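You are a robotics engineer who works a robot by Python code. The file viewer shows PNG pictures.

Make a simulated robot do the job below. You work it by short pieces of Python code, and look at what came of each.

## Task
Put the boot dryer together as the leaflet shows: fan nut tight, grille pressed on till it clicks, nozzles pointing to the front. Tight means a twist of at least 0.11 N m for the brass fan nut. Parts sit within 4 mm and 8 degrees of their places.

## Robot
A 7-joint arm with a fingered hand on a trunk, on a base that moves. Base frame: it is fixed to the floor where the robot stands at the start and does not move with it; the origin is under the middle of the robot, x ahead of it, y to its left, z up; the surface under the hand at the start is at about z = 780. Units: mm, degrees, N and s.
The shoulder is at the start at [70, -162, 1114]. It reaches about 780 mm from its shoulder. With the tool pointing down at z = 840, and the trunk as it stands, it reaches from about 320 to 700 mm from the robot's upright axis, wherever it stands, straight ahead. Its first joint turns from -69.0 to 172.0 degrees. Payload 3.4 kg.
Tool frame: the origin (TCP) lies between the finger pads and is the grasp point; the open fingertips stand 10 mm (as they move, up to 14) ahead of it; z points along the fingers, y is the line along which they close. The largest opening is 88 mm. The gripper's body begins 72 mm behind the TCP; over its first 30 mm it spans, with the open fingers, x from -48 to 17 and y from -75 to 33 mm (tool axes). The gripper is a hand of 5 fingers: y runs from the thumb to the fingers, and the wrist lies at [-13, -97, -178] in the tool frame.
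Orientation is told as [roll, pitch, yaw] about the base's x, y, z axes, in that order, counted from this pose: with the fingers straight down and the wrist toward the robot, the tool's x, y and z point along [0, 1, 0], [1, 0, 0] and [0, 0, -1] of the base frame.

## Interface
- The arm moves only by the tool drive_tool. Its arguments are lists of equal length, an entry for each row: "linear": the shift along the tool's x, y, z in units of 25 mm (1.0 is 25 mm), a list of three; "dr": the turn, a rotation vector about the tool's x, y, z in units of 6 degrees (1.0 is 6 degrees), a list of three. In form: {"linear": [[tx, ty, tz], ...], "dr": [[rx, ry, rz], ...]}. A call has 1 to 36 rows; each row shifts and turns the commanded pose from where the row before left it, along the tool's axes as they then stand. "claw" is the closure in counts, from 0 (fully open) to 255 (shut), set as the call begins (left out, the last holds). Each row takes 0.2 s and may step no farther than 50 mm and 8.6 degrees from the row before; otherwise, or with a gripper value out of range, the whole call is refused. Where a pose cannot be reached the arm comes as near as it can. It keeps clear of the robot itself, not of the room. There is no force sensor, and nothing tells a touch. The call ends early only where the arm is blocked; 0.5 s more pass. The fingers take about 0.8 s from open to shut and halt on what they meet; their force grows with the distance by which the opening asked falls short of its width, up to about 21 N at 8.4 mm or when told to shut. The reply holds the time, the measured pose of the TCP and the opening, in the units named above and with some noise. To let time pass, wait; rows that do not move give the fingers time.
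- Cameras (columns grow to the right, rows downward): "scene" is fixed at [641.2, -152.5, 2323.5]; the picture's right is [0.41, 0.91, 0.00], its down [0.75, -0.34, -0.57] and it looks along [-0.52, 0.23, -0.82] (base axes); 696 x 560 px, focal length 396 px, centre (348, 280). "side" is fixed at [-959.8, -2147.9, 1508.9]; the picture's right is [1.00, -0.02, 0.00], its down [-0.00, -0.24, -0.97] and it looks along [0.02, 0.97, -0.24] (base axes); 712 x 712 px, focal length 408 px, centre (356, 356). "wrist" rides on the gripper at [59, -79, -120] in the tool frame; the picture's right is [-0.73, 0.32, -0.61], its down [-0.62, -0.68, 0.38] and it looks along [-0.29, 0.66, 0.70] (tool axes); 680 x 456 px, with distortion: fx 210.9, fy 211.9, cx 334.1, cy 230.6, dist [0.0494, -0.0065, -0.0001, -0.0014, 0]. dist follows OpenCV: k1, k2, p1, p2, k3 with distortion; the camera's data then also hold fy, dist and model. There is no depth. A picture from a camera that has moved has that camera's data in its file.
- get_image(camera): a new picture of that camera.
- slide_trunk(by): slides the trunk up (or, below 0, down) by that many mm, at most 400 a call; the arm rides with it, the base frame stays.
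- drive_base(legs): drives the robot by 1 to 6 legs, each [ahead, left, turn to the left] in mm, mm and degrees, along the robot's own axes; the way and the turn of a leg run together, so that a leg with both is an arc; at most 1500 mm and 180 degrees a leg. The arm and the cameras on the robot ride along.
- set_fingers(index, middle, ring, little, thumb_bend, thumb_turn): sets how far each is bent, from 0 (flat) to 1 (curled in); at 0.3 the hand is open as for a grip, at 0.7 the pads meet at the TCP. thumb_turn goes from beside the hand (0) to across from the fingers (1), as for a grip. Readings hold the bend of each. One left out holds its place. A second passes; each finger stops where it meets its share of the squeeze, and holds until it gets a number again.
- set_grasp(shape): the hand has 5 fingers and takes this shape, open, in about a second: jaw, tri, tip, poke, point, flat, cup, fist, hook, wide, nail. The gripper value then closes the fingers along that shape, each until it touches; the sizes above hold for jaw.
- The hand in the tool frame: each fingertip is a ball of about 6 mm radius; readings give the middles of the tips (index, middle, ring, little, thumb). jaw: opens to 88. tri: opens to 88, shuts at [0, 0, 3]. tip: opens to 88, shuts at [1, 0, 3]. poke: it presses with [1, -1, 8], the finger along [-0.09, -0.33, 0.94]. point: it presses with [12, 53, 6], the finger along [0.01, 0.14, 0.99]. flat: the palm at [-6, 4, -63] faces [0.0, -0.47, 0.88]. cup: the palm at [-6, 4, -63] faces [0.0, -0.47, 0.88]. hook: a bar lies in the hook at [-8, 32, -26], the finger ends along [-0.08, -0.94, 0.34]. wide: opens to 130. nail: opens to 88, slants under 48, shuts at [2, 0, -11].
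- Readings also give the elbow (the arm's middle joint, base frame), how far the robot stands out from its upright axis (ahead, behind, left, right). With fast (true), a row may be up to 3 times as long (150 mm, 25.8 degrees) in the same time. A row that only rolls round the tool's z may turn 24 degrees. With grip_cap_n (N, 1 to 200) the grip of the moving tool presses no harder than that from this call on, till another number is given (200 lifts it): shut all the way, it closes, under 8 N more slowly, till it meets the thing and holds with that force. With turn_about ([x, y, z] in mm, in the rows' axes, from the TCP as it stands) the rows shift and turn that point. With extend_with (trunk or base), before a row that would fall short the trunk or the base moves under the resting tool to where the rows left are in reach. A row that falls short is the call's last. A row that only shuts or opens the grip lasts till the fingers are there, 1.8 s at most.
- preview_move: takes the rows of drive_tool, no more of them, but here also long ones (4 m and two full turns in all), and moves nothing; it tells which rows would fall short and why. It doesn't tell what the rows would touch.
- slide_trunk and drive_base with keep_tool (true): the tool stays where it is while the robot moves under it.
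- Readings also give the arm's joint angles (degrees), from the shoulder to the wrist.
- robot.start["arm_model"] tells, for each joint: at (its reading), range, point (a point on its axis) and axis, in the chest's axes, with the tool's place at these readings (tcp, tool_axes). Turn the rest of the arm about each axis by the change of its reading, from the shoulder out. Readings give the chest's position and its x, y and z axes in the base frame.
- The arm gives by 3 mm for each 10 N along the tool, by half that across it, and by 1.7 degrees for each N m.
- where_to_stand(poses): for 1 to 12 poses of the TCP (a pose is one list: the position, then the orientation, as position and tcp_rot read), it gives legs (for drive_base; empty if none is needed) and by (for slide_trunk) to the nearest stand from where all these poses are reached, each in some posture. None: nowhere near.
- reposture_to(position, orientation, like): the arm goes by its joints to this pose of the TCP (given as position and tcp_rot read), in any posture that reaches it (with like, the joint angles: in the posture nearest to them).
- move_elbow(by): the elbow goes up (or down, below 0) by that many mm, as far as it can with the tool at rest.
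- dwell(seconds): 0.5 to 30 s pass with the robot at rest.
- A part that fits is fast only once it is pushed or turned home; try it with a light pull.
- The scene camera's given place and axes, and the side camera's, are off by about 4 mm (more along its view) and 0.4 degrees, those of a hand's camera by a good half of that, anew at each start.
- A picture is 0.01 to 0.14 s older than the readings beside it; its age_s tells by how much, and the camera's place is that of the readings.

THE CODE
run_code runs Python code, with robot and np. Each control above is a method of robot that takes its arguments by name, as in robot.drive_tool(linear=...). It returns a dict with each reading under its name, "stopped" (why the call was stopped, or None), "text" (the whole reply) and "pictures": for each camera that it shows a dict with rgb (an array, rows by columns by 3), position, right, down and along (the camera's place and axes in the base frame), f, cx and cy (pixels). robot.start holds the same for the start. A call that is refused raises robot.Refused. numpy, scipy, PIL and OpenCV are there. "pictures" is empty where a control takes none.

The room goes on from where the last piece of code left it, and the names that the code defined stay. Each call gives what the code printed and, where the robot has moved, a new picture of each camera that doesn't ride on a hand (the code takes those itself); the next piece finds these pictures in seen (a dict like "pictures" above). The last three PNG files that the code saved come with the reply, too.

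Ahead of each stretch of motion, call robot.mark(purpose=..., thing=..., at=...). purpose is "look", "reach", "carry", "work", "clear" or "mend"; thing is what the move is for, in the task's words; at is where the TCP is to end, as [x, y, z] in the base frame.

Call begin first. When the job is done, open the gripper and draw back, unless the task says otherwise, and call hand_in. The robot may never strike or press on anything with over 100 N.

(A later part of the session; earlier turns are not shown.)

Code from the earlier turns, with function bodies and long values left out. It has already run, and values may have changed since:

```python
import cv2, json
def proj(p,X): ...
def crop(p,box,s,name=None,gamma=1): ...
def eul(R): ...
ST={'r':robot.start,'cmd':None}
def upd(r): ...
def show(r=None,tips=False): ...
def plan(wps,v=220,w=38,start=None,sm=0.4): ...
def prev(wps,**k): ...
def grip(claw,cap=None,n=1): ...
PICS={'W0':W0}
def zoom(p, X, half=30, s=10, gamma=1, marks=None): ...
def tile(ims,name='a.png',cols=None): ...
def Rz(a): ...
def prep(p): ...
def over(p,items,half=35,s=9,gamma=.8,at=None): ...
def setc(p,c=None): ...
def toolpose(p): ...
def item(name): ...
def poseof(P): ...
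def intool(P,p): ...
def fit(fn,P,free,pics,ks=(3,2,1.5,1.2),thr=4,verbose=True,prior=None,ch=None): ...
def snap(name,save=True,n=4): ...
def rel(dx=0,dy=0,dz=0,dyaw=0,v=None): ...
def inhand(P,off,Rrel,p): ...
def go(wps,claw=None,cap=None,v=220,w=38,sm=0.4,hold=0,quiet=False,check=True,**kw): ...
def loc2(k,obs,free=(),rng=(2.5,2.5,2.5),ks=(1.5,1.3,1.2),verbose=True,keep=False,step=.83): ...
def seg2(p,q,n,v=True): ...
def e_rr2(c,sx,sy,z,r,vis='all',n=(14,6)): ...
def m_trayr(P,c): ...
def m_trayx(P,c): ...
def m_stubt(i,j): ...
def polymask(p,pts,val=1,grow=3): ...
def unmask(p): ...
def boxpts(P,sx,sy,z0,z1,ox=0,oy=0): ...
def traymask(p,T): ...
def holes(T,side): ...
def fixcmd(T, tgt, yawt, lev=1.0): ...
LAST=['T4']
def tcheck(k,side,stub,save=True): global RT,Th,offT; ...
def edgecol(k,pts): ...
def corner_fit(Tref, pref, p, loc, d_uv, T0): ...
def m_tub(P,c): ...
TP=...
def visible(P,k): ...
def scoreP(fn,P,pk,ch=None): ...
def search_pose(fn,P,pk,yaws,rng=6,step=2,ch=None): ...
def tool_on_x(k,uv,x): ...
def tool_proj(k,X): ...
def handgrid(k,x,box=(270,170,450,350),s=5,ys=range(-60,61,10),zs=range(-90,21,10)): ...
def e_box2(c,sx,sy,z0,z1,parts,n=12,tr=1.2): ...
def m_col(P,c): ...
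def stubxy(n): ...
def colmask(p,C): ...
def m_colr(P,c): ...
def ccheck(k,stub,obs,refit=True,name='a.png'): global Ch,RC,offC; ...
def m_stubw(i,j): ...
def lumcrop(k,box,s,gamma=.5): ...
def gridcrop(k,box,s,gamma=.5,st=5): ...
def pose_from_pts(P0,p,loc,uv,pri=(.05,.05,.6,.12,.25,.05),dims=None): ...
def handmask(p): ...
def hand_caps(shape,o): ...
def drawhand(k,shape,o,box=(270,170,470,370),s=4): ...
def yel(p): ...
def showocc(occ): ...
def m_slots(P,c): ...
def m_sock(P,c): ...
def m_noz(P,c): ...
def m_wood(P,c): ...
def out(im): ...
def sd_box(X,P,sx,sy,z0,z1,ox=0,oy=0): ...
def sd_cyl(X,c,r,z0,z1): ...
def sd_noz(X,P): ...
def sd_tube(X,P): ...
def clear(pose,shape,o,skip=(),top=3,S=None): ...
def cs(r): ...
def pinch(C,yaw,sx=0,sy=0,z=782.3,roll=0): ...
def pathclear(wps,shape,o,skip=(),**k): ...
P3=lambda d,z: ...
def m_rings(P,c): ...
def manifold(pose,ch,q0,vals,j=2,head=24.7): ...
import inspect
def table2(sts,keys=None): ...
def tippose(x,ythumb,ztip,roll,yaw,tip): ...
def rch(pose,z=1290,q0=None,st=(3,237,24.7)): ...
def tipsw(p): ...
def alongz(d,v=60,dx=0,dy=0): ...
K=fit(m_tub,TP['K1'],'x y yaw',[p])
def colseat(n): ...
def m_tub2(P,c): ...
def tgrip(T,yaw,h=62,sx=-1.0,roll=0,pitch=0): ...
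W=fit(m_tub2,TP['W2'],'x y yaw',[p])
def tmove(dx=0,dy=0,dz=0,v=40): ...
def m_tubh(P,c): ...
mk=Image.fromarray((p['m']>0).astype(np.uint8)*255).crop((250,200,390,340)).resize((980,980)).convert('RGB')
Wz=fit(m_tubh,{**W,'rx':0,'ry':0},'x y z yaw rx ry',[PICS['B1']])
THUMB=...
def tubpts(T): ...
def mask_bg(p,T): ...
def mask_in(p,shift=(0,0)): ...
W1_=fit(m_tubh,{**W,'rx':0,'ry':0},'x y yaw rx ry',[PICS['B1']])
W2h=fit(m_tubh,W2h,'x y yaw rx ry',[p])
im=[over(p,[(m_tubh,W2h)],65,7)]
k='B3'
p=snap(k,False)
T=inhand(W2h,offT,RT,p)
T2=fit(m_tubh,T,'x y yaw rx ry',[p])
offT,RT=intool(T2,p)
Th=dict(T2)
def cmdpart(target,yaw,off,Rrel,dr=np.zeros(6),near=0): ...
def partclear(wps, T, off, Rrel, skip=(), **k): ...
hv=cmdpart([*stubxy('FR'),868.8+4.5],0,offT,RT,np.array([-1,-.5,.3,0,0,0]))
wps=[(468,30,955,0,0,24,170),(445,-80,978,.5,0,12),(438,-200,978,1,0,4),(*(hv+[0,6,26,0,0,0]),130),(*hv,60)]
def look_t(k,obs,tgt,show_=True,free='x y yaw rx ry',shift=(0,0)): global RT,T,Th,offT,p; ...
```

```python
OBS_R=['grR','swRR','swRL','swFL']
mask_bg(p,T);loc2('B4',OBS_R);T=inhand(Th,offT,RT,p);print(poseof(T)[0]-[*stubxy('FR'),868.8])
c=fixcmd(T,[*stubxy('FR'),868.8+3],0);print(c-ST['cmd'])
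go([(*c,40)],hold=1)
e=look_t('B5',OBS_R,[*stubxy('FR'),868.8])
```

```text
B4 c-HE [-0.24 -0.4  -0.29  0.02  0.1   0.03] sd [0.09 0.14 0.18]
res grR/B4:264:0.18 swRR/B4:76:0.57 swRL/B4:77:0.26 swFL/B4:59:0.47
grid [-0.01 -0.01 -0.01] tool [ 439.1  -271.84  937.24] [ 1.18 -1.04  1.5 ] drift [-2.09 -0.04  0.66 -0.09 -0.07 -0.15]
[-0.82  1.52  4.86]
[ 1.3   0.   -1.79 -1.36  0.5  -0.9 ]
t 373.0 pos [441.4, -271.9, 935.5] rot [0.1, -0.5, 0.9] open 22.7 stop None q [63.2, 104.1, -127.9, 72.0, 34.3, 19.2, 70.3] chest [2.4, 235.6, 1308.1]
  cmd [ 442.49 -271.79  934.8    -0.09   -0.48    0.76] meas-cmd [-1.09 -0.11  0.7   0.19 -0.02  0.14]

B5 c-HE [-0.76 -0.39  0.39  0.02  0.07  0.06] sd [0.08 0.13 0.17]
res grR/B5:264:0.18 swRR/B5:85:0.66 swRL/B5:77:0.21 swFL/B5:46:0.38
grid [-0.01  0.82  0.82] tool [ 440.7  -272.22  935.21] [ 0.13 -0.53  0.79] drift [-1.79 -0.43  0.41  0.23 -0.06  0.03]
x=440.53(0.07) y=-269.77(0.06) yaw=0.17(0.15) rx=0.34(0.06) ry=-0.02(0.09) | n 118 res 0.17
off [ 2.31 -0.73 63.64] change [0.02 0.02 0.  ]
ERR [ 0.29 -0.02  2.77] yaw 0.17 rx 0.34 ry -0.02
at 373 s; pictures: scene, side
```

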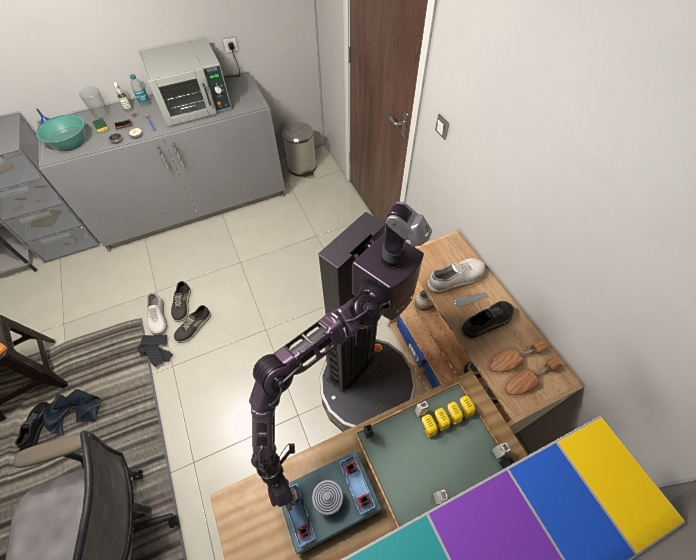

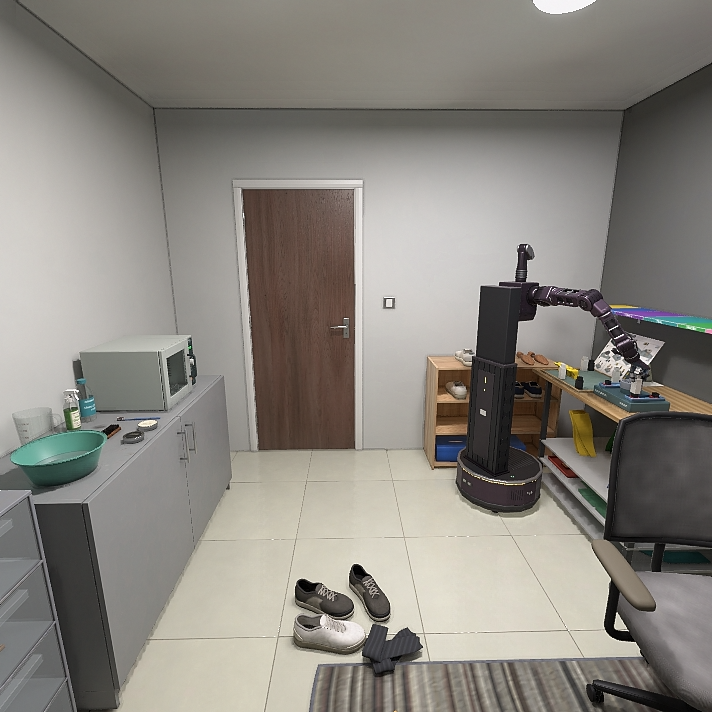

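```python
def sink(dz):
    upd(robot.slide_trunk(by=-dz));ST['cmd'][2]-=dz;show()
sink(9)
e=look_t('B6',OBS_R,[*stubxy('FR'),868.8])
tile([over(p,[(m_tubh,T)],65,7),zoom(p,[275,290],38,12,.6,[])],'a.png')
```

```text
t 373.7 pos [440.5, -270.6, 925.3] rot [0.1, -0.5, 0.9] open 22.7 stop None q [65.7, 103.5, -130.6, 71.3, 35.2, 19.3, 69.4] chest [2.8, 235.5, 1302.8]
  cmd [ 442.49 -271.79  925.8    -0.09   -0.48    0.76] meas-cmd [-1.99  1.19 -0.5   0.19 -0.02  0.14]

B6 c-HE [-0.41  0.1   0.39  0.02  0.08  0.02] sd [0.08 0.13 0.17]
res grR/B6:263:0.19 swRR/B6:85:0.62 swRL/B6:78:0.34 swFL/B6:39:0.44
grid [-0.84 -0.01  0.82] tool [ 440.6  -272.07  925.62] [ 0.13 -0.56  0.78] drift [-1.9  -0.28 -0.18  0.22 -0.08  0.02]
x=440.42(0.07) y=-269.52(0.06) yaw=0.20(0.14) rx=0.44(0.05) ry=0.06(0.07) | n 117 res 0.16
off [ 2.4  -0.77 63.64] change [ 0.1  -0.04 -0.  ]
ERR [ 0.18  0.23 -6.82] yaw 0.20 rx 0.44 ry 0.06
at 374 s; pictures: scene, side, a.png
```

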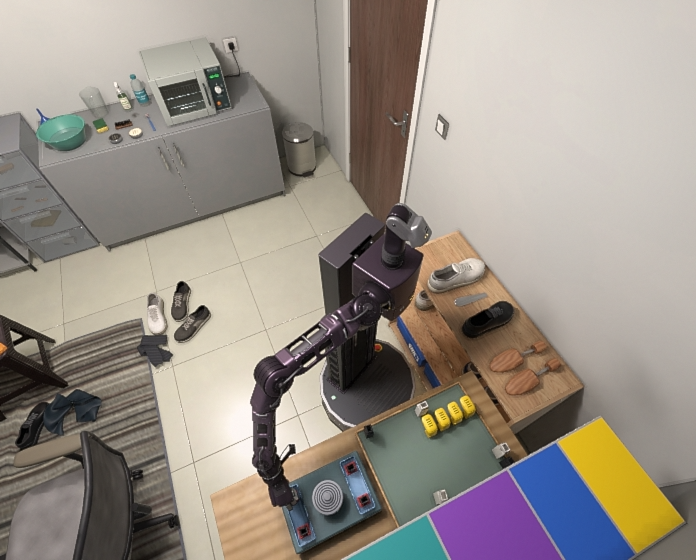

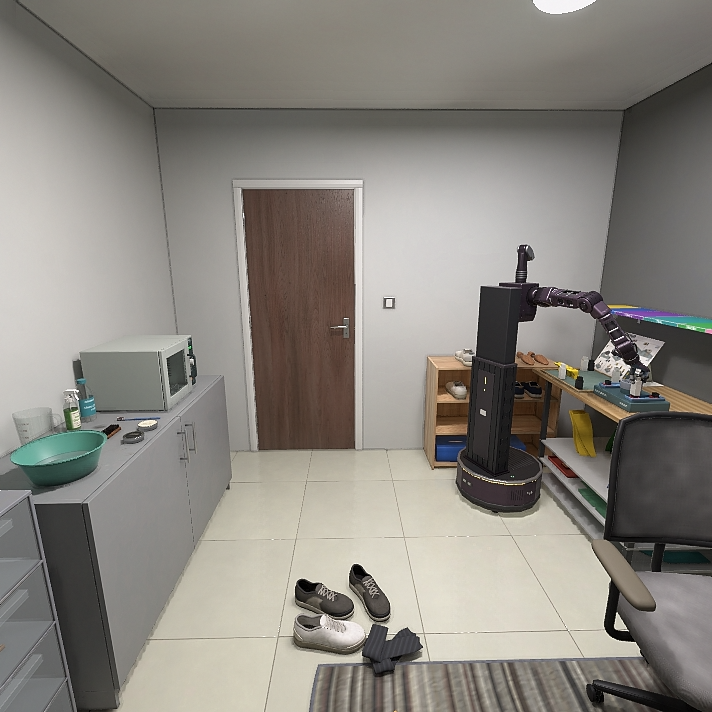

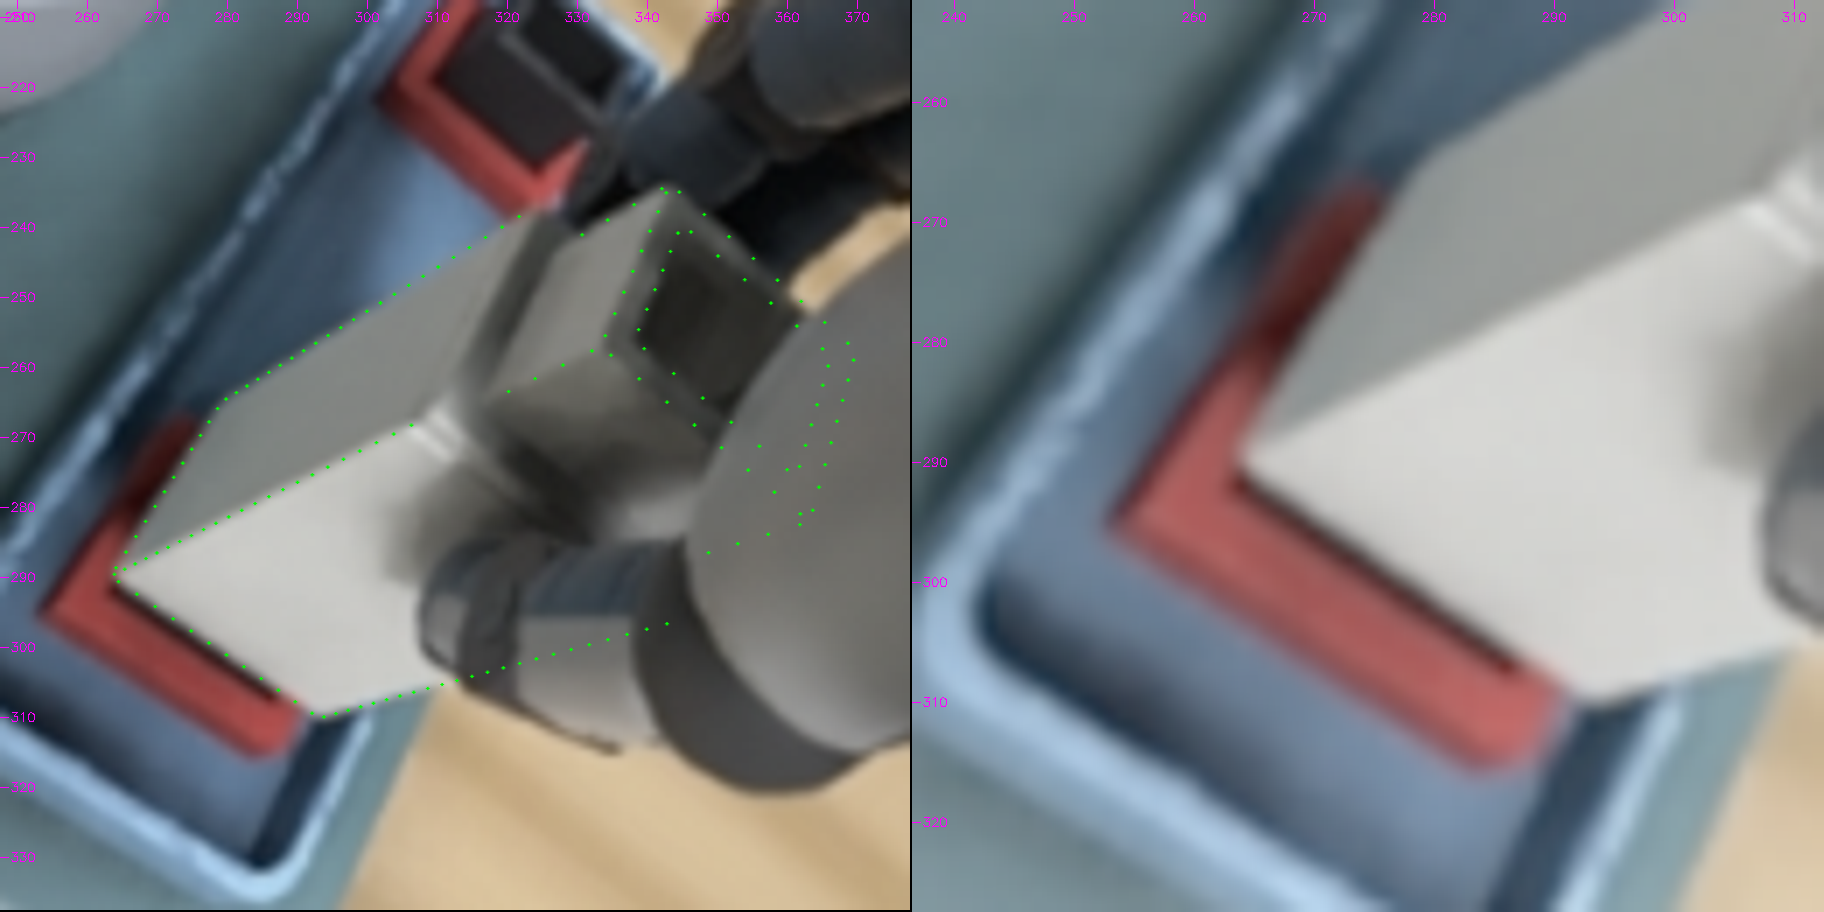

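```python
robot.mark(purpose='work',thing='white tube',at=[440,-272,913])
sink(15.5)
e=look_t('B7',OBS_R,[*stubxy('FR'),849.5],free='x y z yaw rx ry')
tile([over(p,[(m_tubh,T)],65,7),zoom(p,[275,290],38,12,.6,[])],'a.png')
```

```text
t 374.7 pos [440.7, -272.1, 912.9] rot [0.1, -0.6, 0.8] open 22.9 stop None q [65.0, 103.5, -130.0, 71.1, 35.2, 19.6, 69.6] chest [2.2, 237.2, 1288.4]
  cmd [ 442.49 -271.79  910.3    -0.09   -0.48    0.76] meas-cmd [-1.79 -0.31  2.6   0.19 -0.12  0.04]

B7 c-HE [-0.25  0.21  0.25 -0.    0.07  0.02] sd [0.07 0.13 0.16]
res grR/B7:258:0.21 swRR/B7:83:0.75 swRL/B7:78:0.35 swFL/B7:30:0.39
grid [-0.84 -0.01  0.82] tool [ 440.81 -272.21  912.56] [ 0.13 -0.67  0.72] drift [-1.68 -0.42  2.26  0.22 -0.19 -0.04]
x=439.85(0.14) y=-269.66(0.10) z=850.72(0.38) yaw=0.25(0.13) rx=0.30(0.08) ry=0.14(0.14) | n 118 res 0.16
off [ 2.42 -1.65 61.82] change [ 0.02 -0.89 -1.82]
ERR [-0.39  0.09  1.22] yaw 0.25 rx 0.30 ry 0.14
at 375 s; pictures: scene, side, a.png
```

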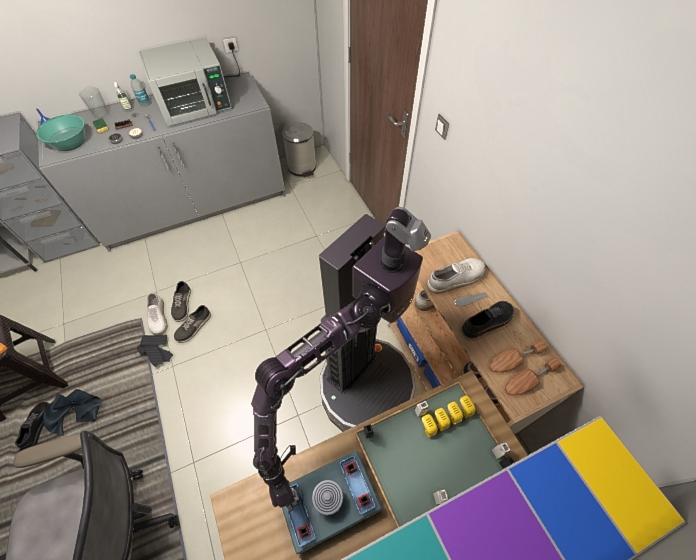

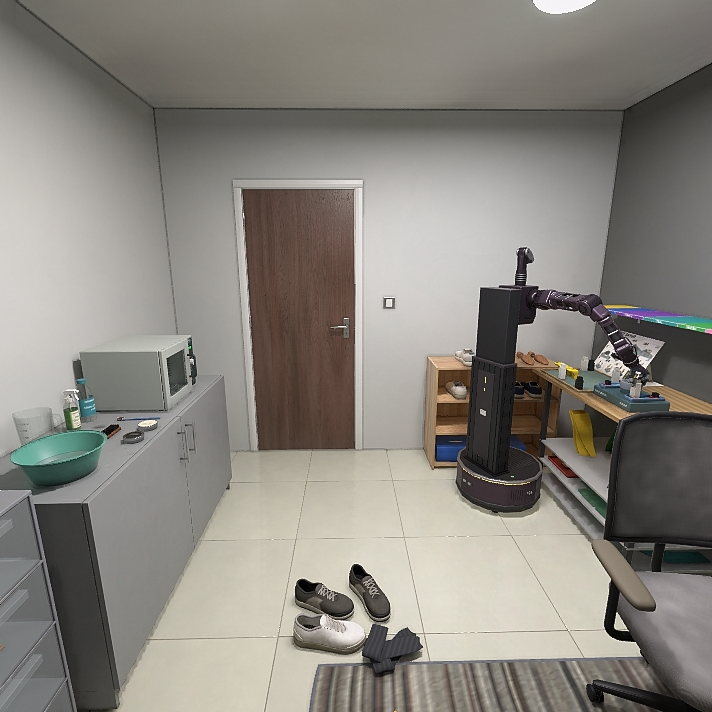

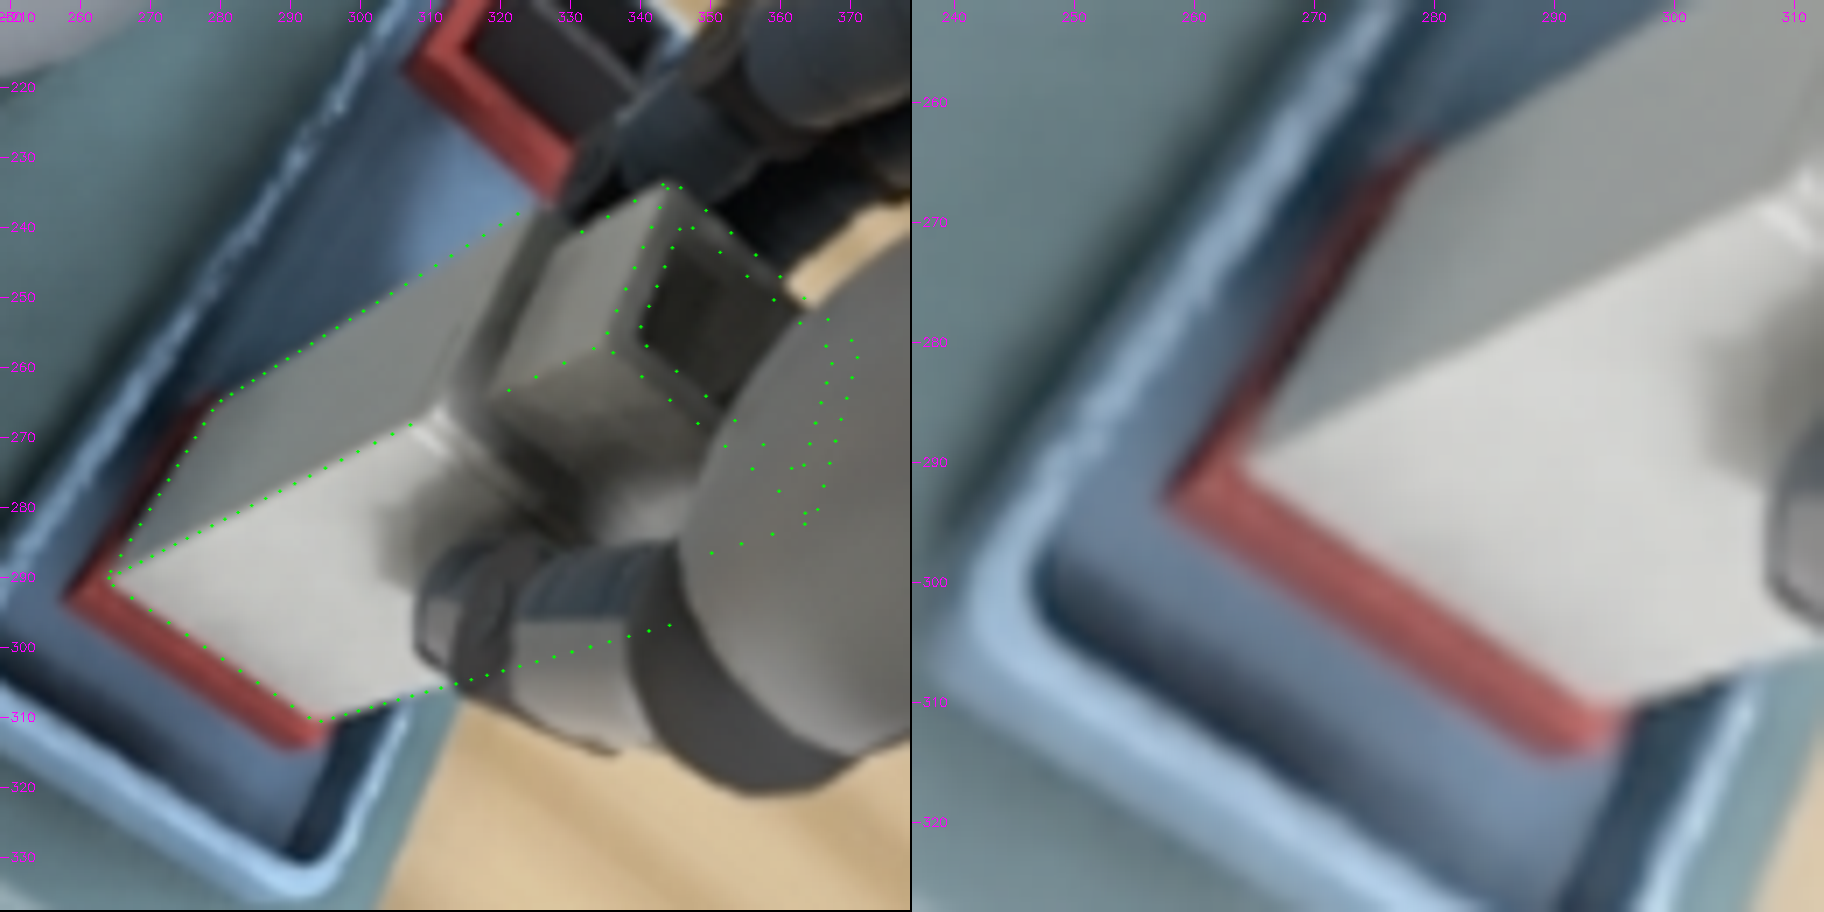

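```python
def placed(n,where,z):
    TP[n].update(x=stubxy(where)[0],y=stubxy(where)[1],z=z,yaw=0,rx=0,ry=0)
placed('W2','FR',850.0)
robot.mark(purpose='clear',thing='white tube',at=[442,-272,965])
grip(128,n=2)
k='B8';p=snap(k,False);mask_bg(p,TP['W2']);loc2(k,OBS_R);mask_in(p,(-6,12));Tq=fit(m_tubh,TP['W2'],'x y z yaw rx ry',[p])
a=tgrip(TP['W3'],76,64,-2)
for z in(1288,1250,1220):
    print(z,'W3',rch(a,z),'\n   RR',rch([545,-272,936,0,0,0],z),'\n   RR',rch([545,-272,912,0,0,0],z))
wps=[rel(0,0,48,0,130),(470,-200,975,0,0,8),(590,70,945,0,0,58),(*(a+[0,-3,50,0,0,-1]),140),(*(a+[0,0,20,0,0,0]),100),(*a,70)]
print(prev(wps));pathclear(wps,'tri',44)
```

```text
t 376.3 pos [441.4, -272.5, 911.0] rot [0.1, -0.5, 0.9] open 43.8 stop None q [65.3, 103.4, -130.4, 71.2, 35.5, 19.5, 69.3] chest [3.2, 236.2, 1287.9]
  cmd [ 442.49 -271.79  910.3    -0.09   -0.48    0.76] meas-cmd [-1.09 -0.71  0.7   0.19 -0.02  0.14]
  tips [[6.5, 27.3, 3.1], [-7.1, 27.3, 3.3], [-21.0, -5.8, -47.4], [-31.1, -6.9, -53.2], [0.7, -28.9, 1.2]] bend [0.51, 0.5, 0.95, 0.97, 0.5, 1.0]

B8 c-HE [ 0.62 -0.33  0.61  0.    0.1   0.02] sd [0.07 0.14 0.17]
res grR/B8:258:0.21 swRR/B8:67:0.74 swRL/B8:76:0.35 swFL/B8:28:0.41
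grid [-0.01 -0.84  0.82] tool [ 440.51 -272.26  910.61] [ 0.12 -0.53  0.78] drift [-1.98 -0.47  0.31  0.21 -0.05  0.03]
x=439.93(0.19) y=-269.79(0.11) z=850.60(0.48) yaw=0.20(0.15) rx=0.27(0.11) ry=0.34(0.18) | n 110 res 0.17
1288 W3 e0 q [ 48.  37. -45.  33.  98. -59. -80.] m22(6) elbow [ 390.   51. 1128.] 
   RR e6 q [  97.   93. -146.   54.  163.  -23.  -59.] m1(5) elbow [ 263. -161. 1265.] 
   RR e0 q [  56.   85. -121.   45.   19.   27.   98.] m26(3) elbow [ 292. -144. 1247.]
1250 W3 e0 q [ 48.  44. -49.  46.  99. -59. -70.] m22(6) elbow [ 388.   19. 1104.] 
   RR e0 q [ 139.  110. -141.   56.   97.  -45.  -30.] m6(3) elbow [ 220. -167. 1169.] 
   RR e0 q [ 102.   95. -146.   53.  157.  -26.  -55.] m1(3) elbow [ 259. -163. 1225.]
1220 W3 e0 q [ 50.  48. -52.  53.  99. -59. -65.] m22(6) elbow [ 388.    2. 1089.] 
   RR e0 q [ 122.  107. -130.   60.  103.  -44.  -27.] m17(3) elbow [ 216. -175. 1169.] 
   RR e0 q [ 136.  109. -139.   57.   99.  -45.  -29.] m8(3) elbow [ 219. -169. 1146.]
20 rows: every row is in reach
fingertips at the last pose, as now bent (base frame): [[642.0, 204.0, 848.0], [655.0, 202.0, 848.0], [661.0, 166.0, 898.0], [670.0, 162.0, 904.0], [635.0, 148.0, 849.0]]
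every row is in reach
fingertips at the last pose, as now bent (base frame): [[642.0, 204.0, 848.0], [655.0, 202.0, 848.0], [661.0, 166.0, 898.0], [670.0, 162.0, 904.0], [635.0, 148.0, 849.0]]
  W2 4.6 hand@[-22.   7. -28.] pose [ 442. -272.  913.   -0.   -0.    1.]
  W3 4.7 hand@[-22.   7. -28.] pose [643. 177. 852.   0.   0.  76.]
  grille 50.2 hand@[  0. -28.   2.] pose [ 499. -135.  968.    0.    0.   20.]
  stubs 77.8 hand@[  0. -28.   2.] pose [552. -16. 955.   0.   0.  42.]
at 376 s; pictures: scene, side
```

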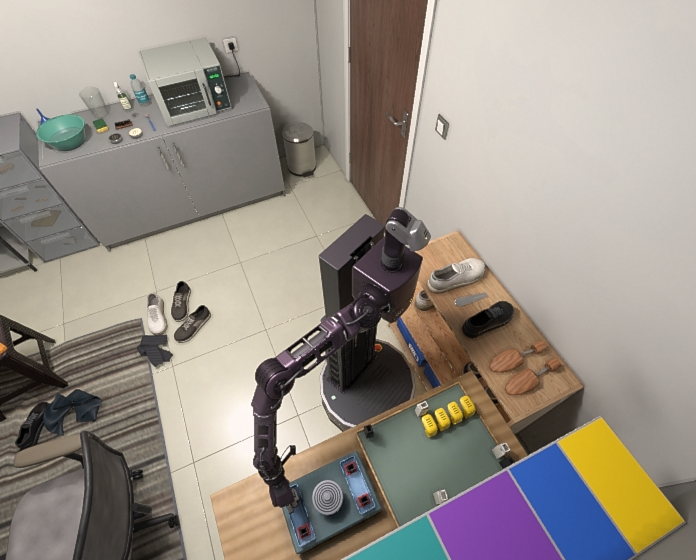

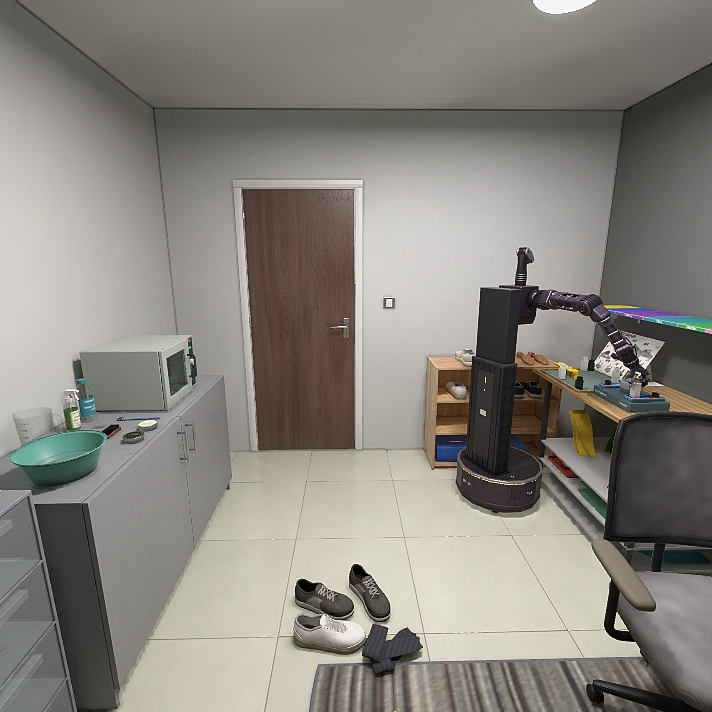

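```python
def reach_t(k,n,a,pre,obs,dr=(-1,0,.5),claw=128,shift=(-6,12)):
    global p,T
    a=a-np.r_[dr,0,0,0]
    wps=pre+[(*(a+[0,0,48,0,0,0]),140),(*(a+[0,0,20,0,0,0]),100),(*a,70)]
    go(wps,claw=claw,cap=8,quiet=True);show(tips=True)
    p=snap(k);loc2(k,obs);mask_in(p,shift)
    T=fit(m_tubh,{**TP[n],'rx':0,'ry':0},'x y yaw',[p],ks=(2.5,1.5,1.2));off,Rr=intool(T,p);print('in tool',off,'dyaw',(T['yaw']-eul(toolpose(p)[1])[2]+45)%90-45)
    tile([over(p,[(m_tubh,T)],65,7)],'a.png');return off
robot.mark(purpose='reach',thing='white tube',at=[643,177,852])
off=reach_t('H1','W3',a,[rel(0,0,48,0,130),(470,-200,975,0,0,8),(590,70,945,0,0,58)],['w3'])
```

```text
t 382.1 pos [643.3, 175.7, 851.6] rot [0.0, 0.0, 76.0] open 43.8 stop None q [44.8, 36.1, -35.1, 34.8, -91.1, 61.7, 100.7] chest [3.0, 238.4, 1287.8]
  cmd [643.9  177.01 851.02   0.     0.    76.  ] meas-cmd [-0.6  -1.31  0.58  0.    0.    0.  ]
  tips [[6.5, 27.3, 3.1], [-7.1, 27.3, 3.3], [-20.7, -5.6, -45.7], [-29.8, -7.3, -52.4], [0.7, -28.9, 1.2]] bend [0.51, 0.5, 0.95, 0.96, 0.5, 1.0]

H1 c-HE [ 0.31  0.67 -0.34 -0.01  0.01  0.  ] sd [0.2  0.29 0.51]
res w3/H1:41:0.21
grid [ 0.82 -0.01 -1.67] tool [642.48 176.26 851.97] [-0.02  0.02 75.92] drift [-1.42 -0.75  0.95 -0.02  0.02 -0.08]
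x=640.85(0.09) y=177.65(0.10) yaw=77.14(0.29) | n 110 res 0.28
in tool [ 1.95  0.98 64.45] dyaw 1.220670257519572
at 382 s; pictures: scene, side, w.png, a.png
```

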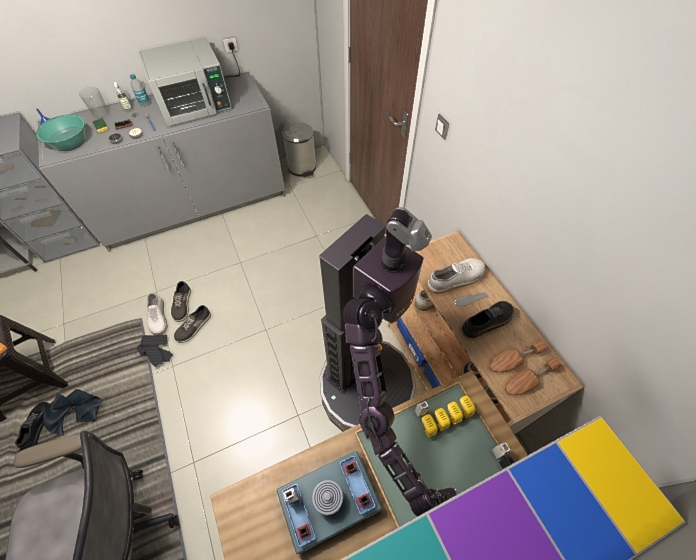

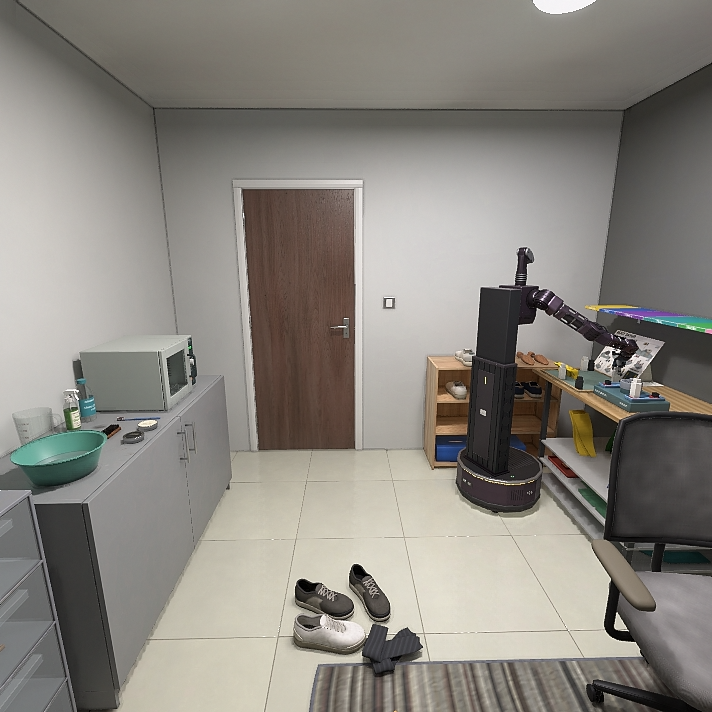

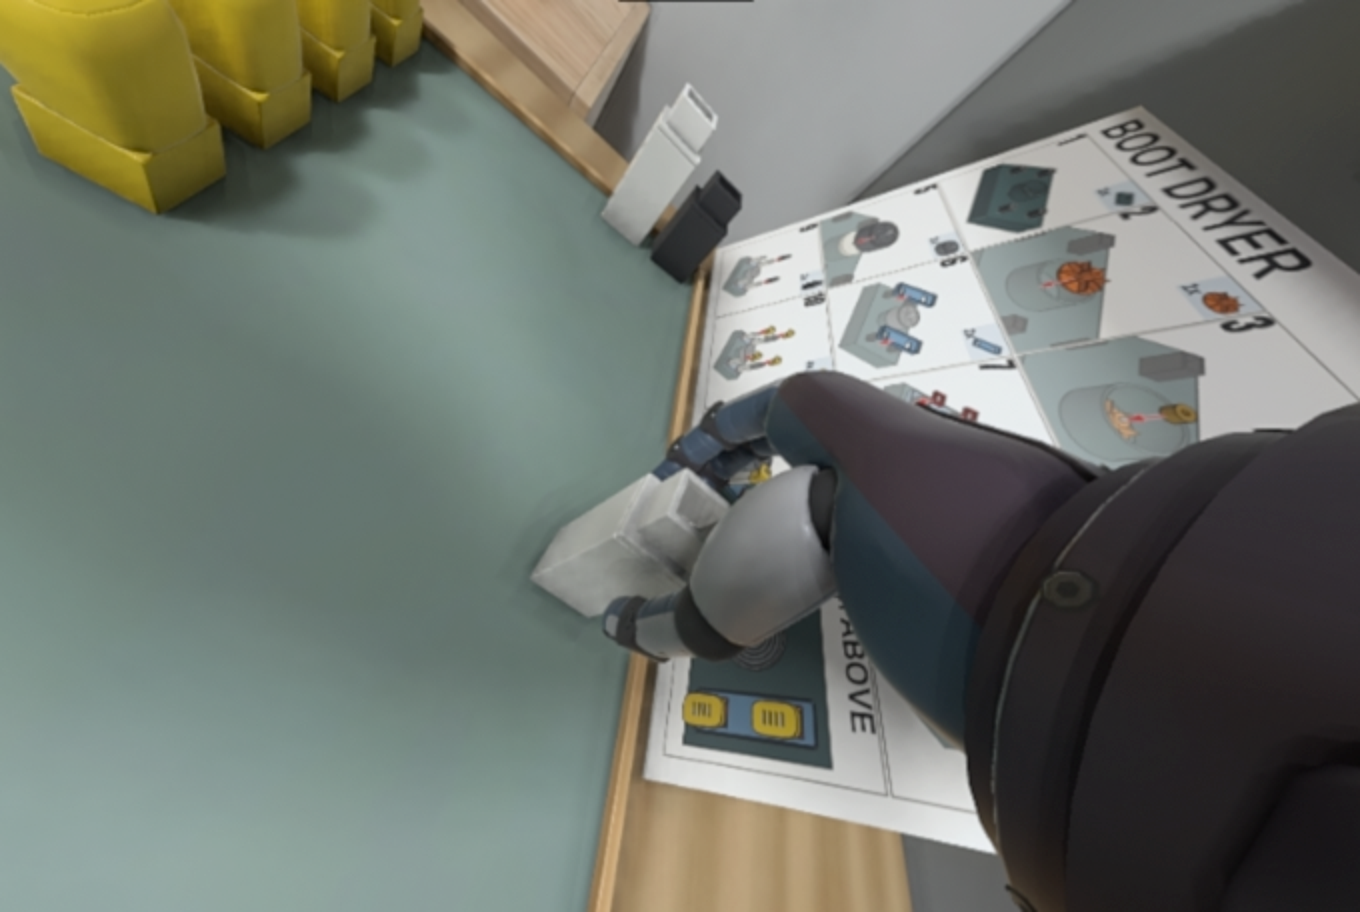

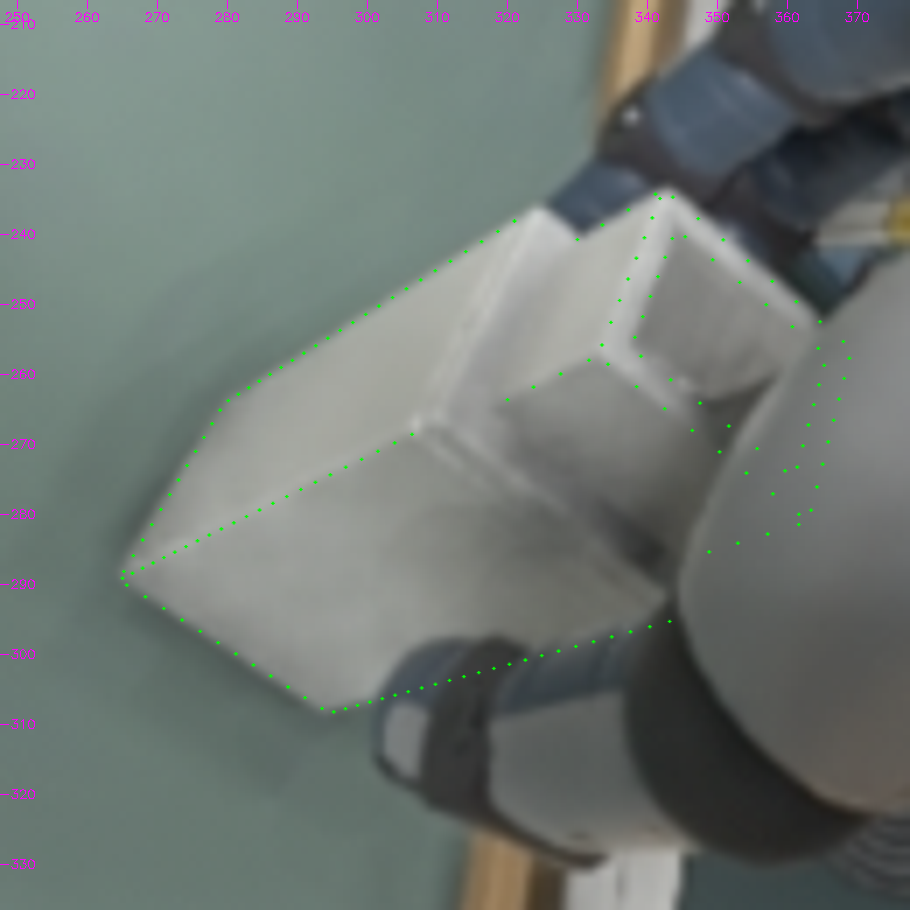

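```python
def close_t(k,off,obs,cap=8,shift=(0,0)):
    global p,Th,offT,RT,T
    go([tmove(0,float(np.clip(off[1]+.1,-2,2)),0)],claw=255,cap=cap,hold=4,quiet=True);show(tips=True)
    p0=p;p=snap(k,False)
    if obs: mask_bg(p,T);loc2(k,obs)
    else: setc(p,p0['c'].copy())
    mask_in(p,shift);T=fit(m_tubh,{**T,'rx':0,'ry':0},'x y yaw rx ry',[p],ks=(2.5,1.5,1.2));Th=dict(T);offT,RT=intool(T,p);print('off',offT)
    tile([over(p,[(m_tubh,T)],65,7)],'a.png')
pH=PICS['H1'];unmask(pH)
TP['W4']=fit(m_tub2,TP['W4'],'x y yaw',[pH]);fit(m_tub2,TP['W4'],'x y yaw H',[pH])
K=search_pose(m_tub2,TP['K2'],[pH],[80,85,90,95,100],6,1);K=fit(m_tub2,K,'x y yaw',[pH]);fit(m_tub2,K,'x y yaw H',[pH])
tile([over(pH,[(m_tub2,K),(m_tub2,TP['W4'])],60,8,at=np.array([628,449,825.]))],'b.png')
close_t('H2',off,None)
hv=cmdpart([*stubxy('RR'),868.8+4.5],0,offT,RT,np.array([-2,0,.5,0,0,0]));print(hv)
c=ST['cmd']
wps=[rel(0,0,25,0,80),(c[0]-12,c[1]-25,935,0,0,70,170),(585,-40,972,0,0,38),(562,-200,972,0,0,8),(*(hv+[2,6,26,0,0,0]),130),(*hv,60)]
print(prev(wps));partclear(wps,Th,offT,RT,('W3',));pathclear(wps,'tri',27,('W3',))
```

```text
x=603.84(0.10) y=450.10(0.39) yaw=89.45(0.53) | n 138 res 0.30
Traceback (most recent call last):
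  File "code206", line 10, in <module>
    TP['W4']=fit(m_tub2,TP['W4'],'x y yaw',[pH]);fit(m_tub2,TP['W4'],'x y yaw H',[pH])
                                                 ~~~^^^^^^^^^^^^^^^^^^^^^^^^^^^^^^^^^^
  File "code20", line 33, in fit
    s=least_squares(res,[P[f] for f in free],loss='soft_l1',f_scale=.3,x_scale=1.,max_nfev=15)
  File "code20", line 30, in res
    o=[(((proj(p,place(fn,Q,p)[0])-c[0])*c[1]).sum(1)*c[3])[c[2]] for p,c in zip(pics,C)]
          ~~~~~~~~~~~~~~~~~~~~~~~~^~~~~
ValueError: operands could not be broadcast together with shapes (220,2) (216,2)
at 382 s; pictures: none, as the robot has not moved
```

```python
K=search_pose(m_tub2,TP['K2'],[pH],[80,85,90,95,100],6,1);K=fit(m_tub2,K,'x y yaw',[pH])
tile([over(pH,[(m_tub2,K),(m_tub2,TP['W4'])],60,8,at=np.array([628,449,825.]))],'b.png')
close_t('H2',off,None)
hv=cmdpart([*stubxy('RR'),868.8+4.5],0,offT,RT,np.array([-2,0,.5,0,0,0]));print(hv)
c=ST['cmd']
wps=[rel(0,0,25,0,80),(c[0]-12,c[1]-25,935,0,0,70,170),(585,-40,972,0,0,38),(562,-200,972,0,0,8),(*(hv+[2,6,26,0,0,0]),130),(*hv,60)]
print(prev(wps));partclear(wps,Th,offT,RT,('W3',));pathclear(wps,'tri',27,('W3',))
```

```text
[(714, 90), (713, 95), (687, 100), (670, 85), (602, 80)]
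x=649.52(0.19) y=449.48(0.60) yaw=91.05(0.98) | n 112 res 0.32
t 384.2 pos [644.4, 177.5, 850.4] rot [0.0, 0.0, 76.0] open 23.6 stop None q [44.8, 36.0, -35.2, 35.0, -91.1, 61.6, 100.9] chest [3.1, 238.5, 1287.8]
  cmd [644.16 178.06 851.02   0.     0.    76.  ] meas-cmd [ 0.24 -0.56 -0.62  0.    0.    0.  ]
  tips [[7.5, 17.0, 3.0], [-7.9, 16.9, 3.4], [-21.0, -6.1, -52.5], [-29.6, -5.8, -58.5], [0.5, -18.1, 2.2]] bend [0.6, 0.6, 1.0, 1.0, 0.59, 1.0]
x=640.32(0.11) y=177.11(0.12) yaw=76.13(0.26) rx=-1.82(0.67) ry=1.41(0.57) | n 87 res 0.19
off [ 2.44 -1.9  63.74]
[ 545.58 -271.11  936.59   -0.97   -2.13   -0.2 ]
19 rows: every row is in reach
fingertips at the last pose, as now bent (base frame): [[561.0, -265.0, 934.0], [561.0, -280.0, 934.0], [536.0, -292.0, 989.0], [536.0, -301.0, 995.0], [526.0, -272.0, 934.0]]
every row is in reach
fingertips at the last pose, as now bent (base frame): [[561.0, -265.0, 934.0], [561.0, -280.0, 934.0], [536.0, -292.0, 989.0], [536.0, -301.0, 995.0], [526.0, -272.0, 934.0]]
  part: stubs 4.0 @[ 546. -271.  937.] | grille 14.0 @[ 561. -199.  971.] | trays 23.3 @[ 546. -271.  937.] | wood 23.6 @[644. 178. 854.]
  W2 53.5 hand@[  0. -33. -14.] pose [ 546. -271.  937.   -1.   -2.   -0.]
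  wood 55.6 hand@[-9. 20.  3.] pose [644. 178. 852.   0.   0.  76.]
  grille 66.6 hand@[  0. -20.   2.] pose [ 567. -167.  972.   -0.   -0.   14.]
  leaflet 74.3 hand@[-38.  20. -36.] pose [643. 175. 875.   0.   0.  75.]
at 384 s; pictures: scene, side, b.png, a.png
```

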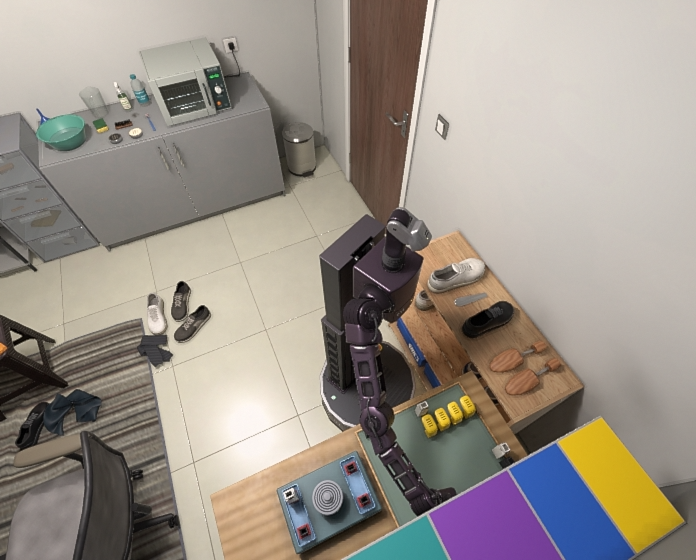

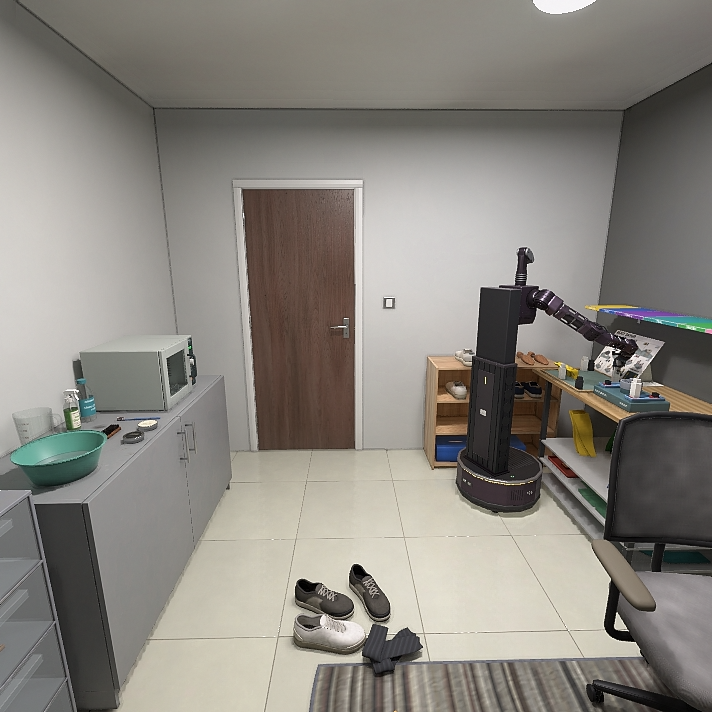

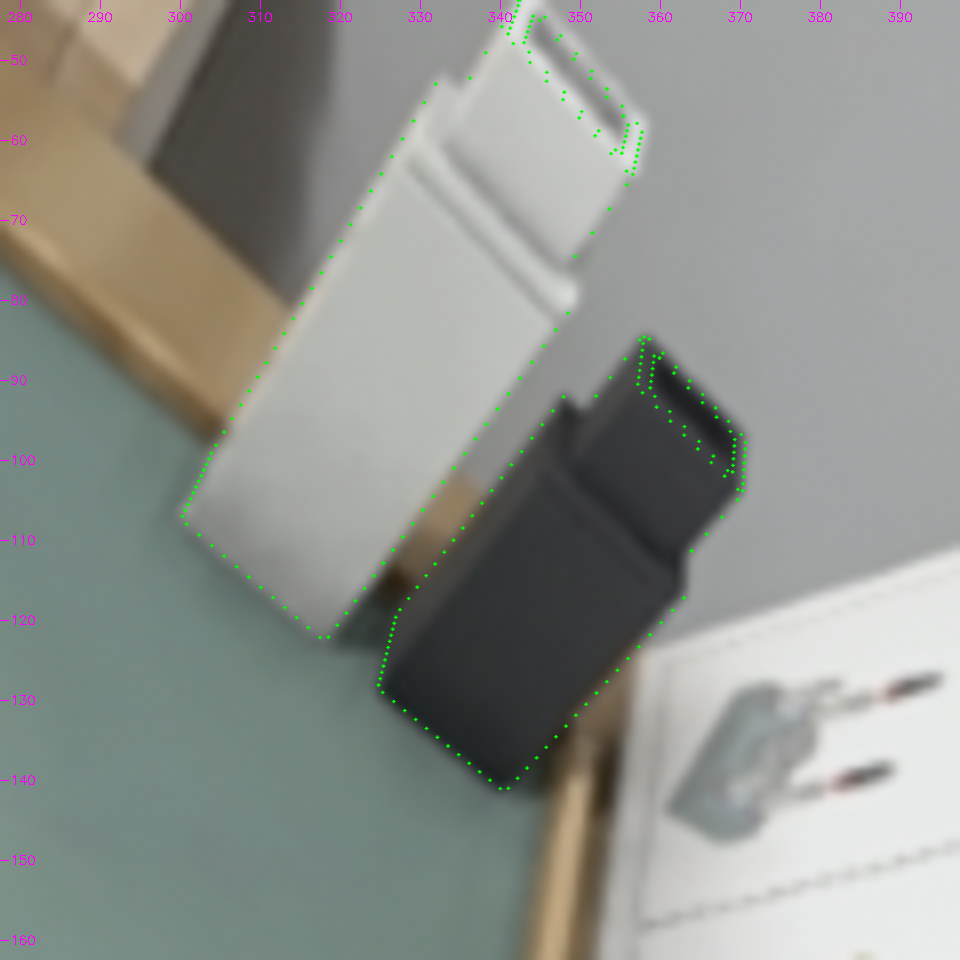

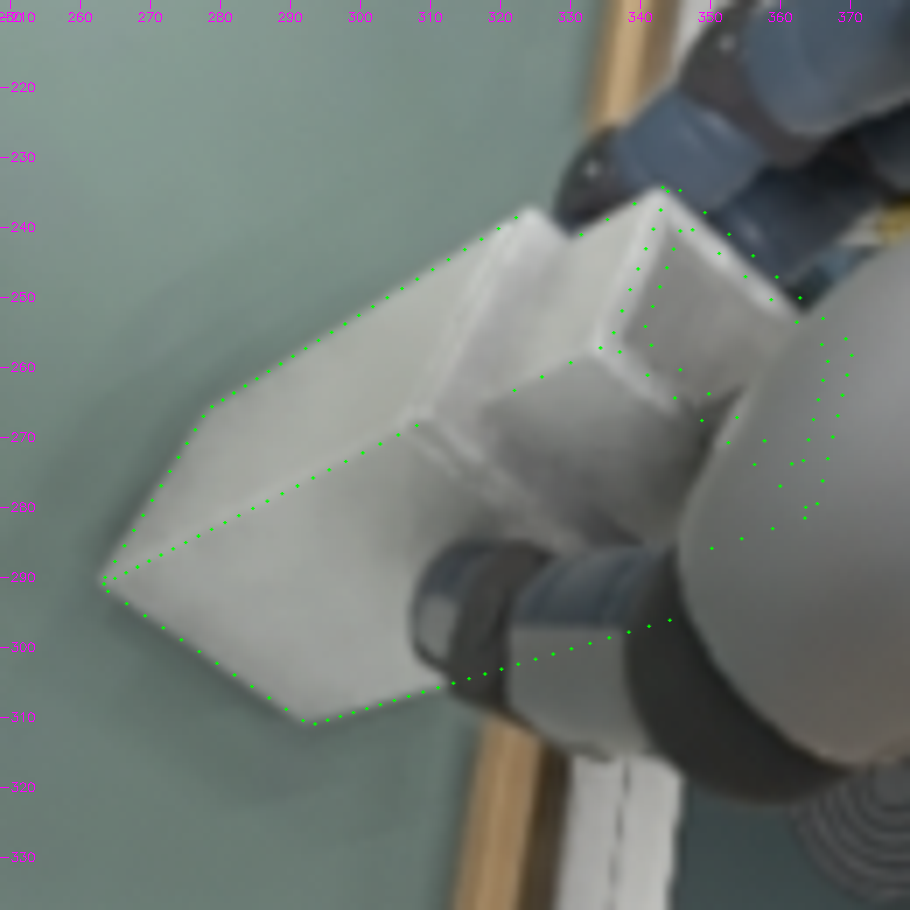

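```python
TP['K2']={**K}
_mi=mask_in
def mask_in(p,shift=(0,0)):
    prep(p);p.setdefault('m0',p['m'].copy());_mi(p,shift)
mask_in(p);T=fit(m_tubh,{**T,'rx':0,'ry':0},'x y yaw rx ry',[p],ks=(2.5,1.5,1.2));Th=dict(T);offT,RT=intool(T,p);print('off',offT)
print(intool(fit(m_tubh,T,'x y z yaw rx ry',[p]),p)[0])
hv=cmdpart([*stubxy('RR'),868.8+5],0,offT,RT,np.array([-2,0,.5,0,0,0]));print(hv)
robot.mark(purpose='carry',thing='white tube',at=[545,-271,936])
c=ST['cmd']
wps=[rel(0,0,25,0,80),(c[0]-12,c[1]-25,935,0,0,70,170),(585,-40,974,0,0,38),(563,-200,975,0,0,8),(*(hv+[2,6,26,0,0,0]),130),(*hv,60)]
go(wps,v=200)
OBS_RR=['grR','swRL','swFL']
e=look_t('H3',OBS_RR,[*stubxy('RR'),868.8])
crop(p,(0,0,680,456),2,'w.png',.85)
tile([over(p,[(m_tubh,T)],65,7),over(p,[item('swRR')],38,12,.55)],'a.png')
```

```text
x=640.52(0.14) y=177.18(0.13) yaw=76.13(0.28) rx=-0.81(0.12) ry=0.20(0.11) | n 119 res 0.26
off [ 2.27 -1.79 63.74]
x=640.71(0.20) y=177.36(0.19) z=786.80(0.61) yaw=76.22(0.26) rx=-1.01(0.19) ry=0.38(0.17) | n 120 res 0.23
[ 2.13 -1.56 64.45]
[ 546.88 -271.98  937.06   -0.04   -0.86   -0.2 ]
t 389.4 pos [545.7, -272.6, 937.5] rot [0.1, -0.7, -0.4] open 21.9 stop None q [13.0, 91.3, -70.7, 51.8, 6.1, 24.5, 105.9] chest [2.9, 235.5, 1286.6]
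  cmd [ 546.88 -271.98  937.06   -0.04   -0.86   -0.2 ] meas-cmd [-1.18 -0.62  0.44  0.14  0.16 -0.2 ]

H3 c-HE [-0.12 -0.71  0.21  0.01  0.   -0.05] sd [0.07 0.09 0.18]
res grR/H3:228:0.19 swRL/H3:39:0.40
grid [ 0.82 -0.01 -0.01] tool [ 544.82 -272.43  938.27] [ 0.07 -0.73 -0.33] drift [-2.06 -0.46  1.21  0.11  0.13 -0.13]
x=543.86(0.10) y=-269.88(0.09) yaw=-0.48(0.21) rx=0.43(0.08) ry=-0.56(0.11) | n 117 res 0.23
off [ 2.47 -1.78 63.74] change [0.21 0.   0.  ]
ERR [-0.2  -0.13  5.72] yaw -0.48 rx 0.43 ry -0.56
at 389 s; pictures: scene, side, w.png, a.png
```

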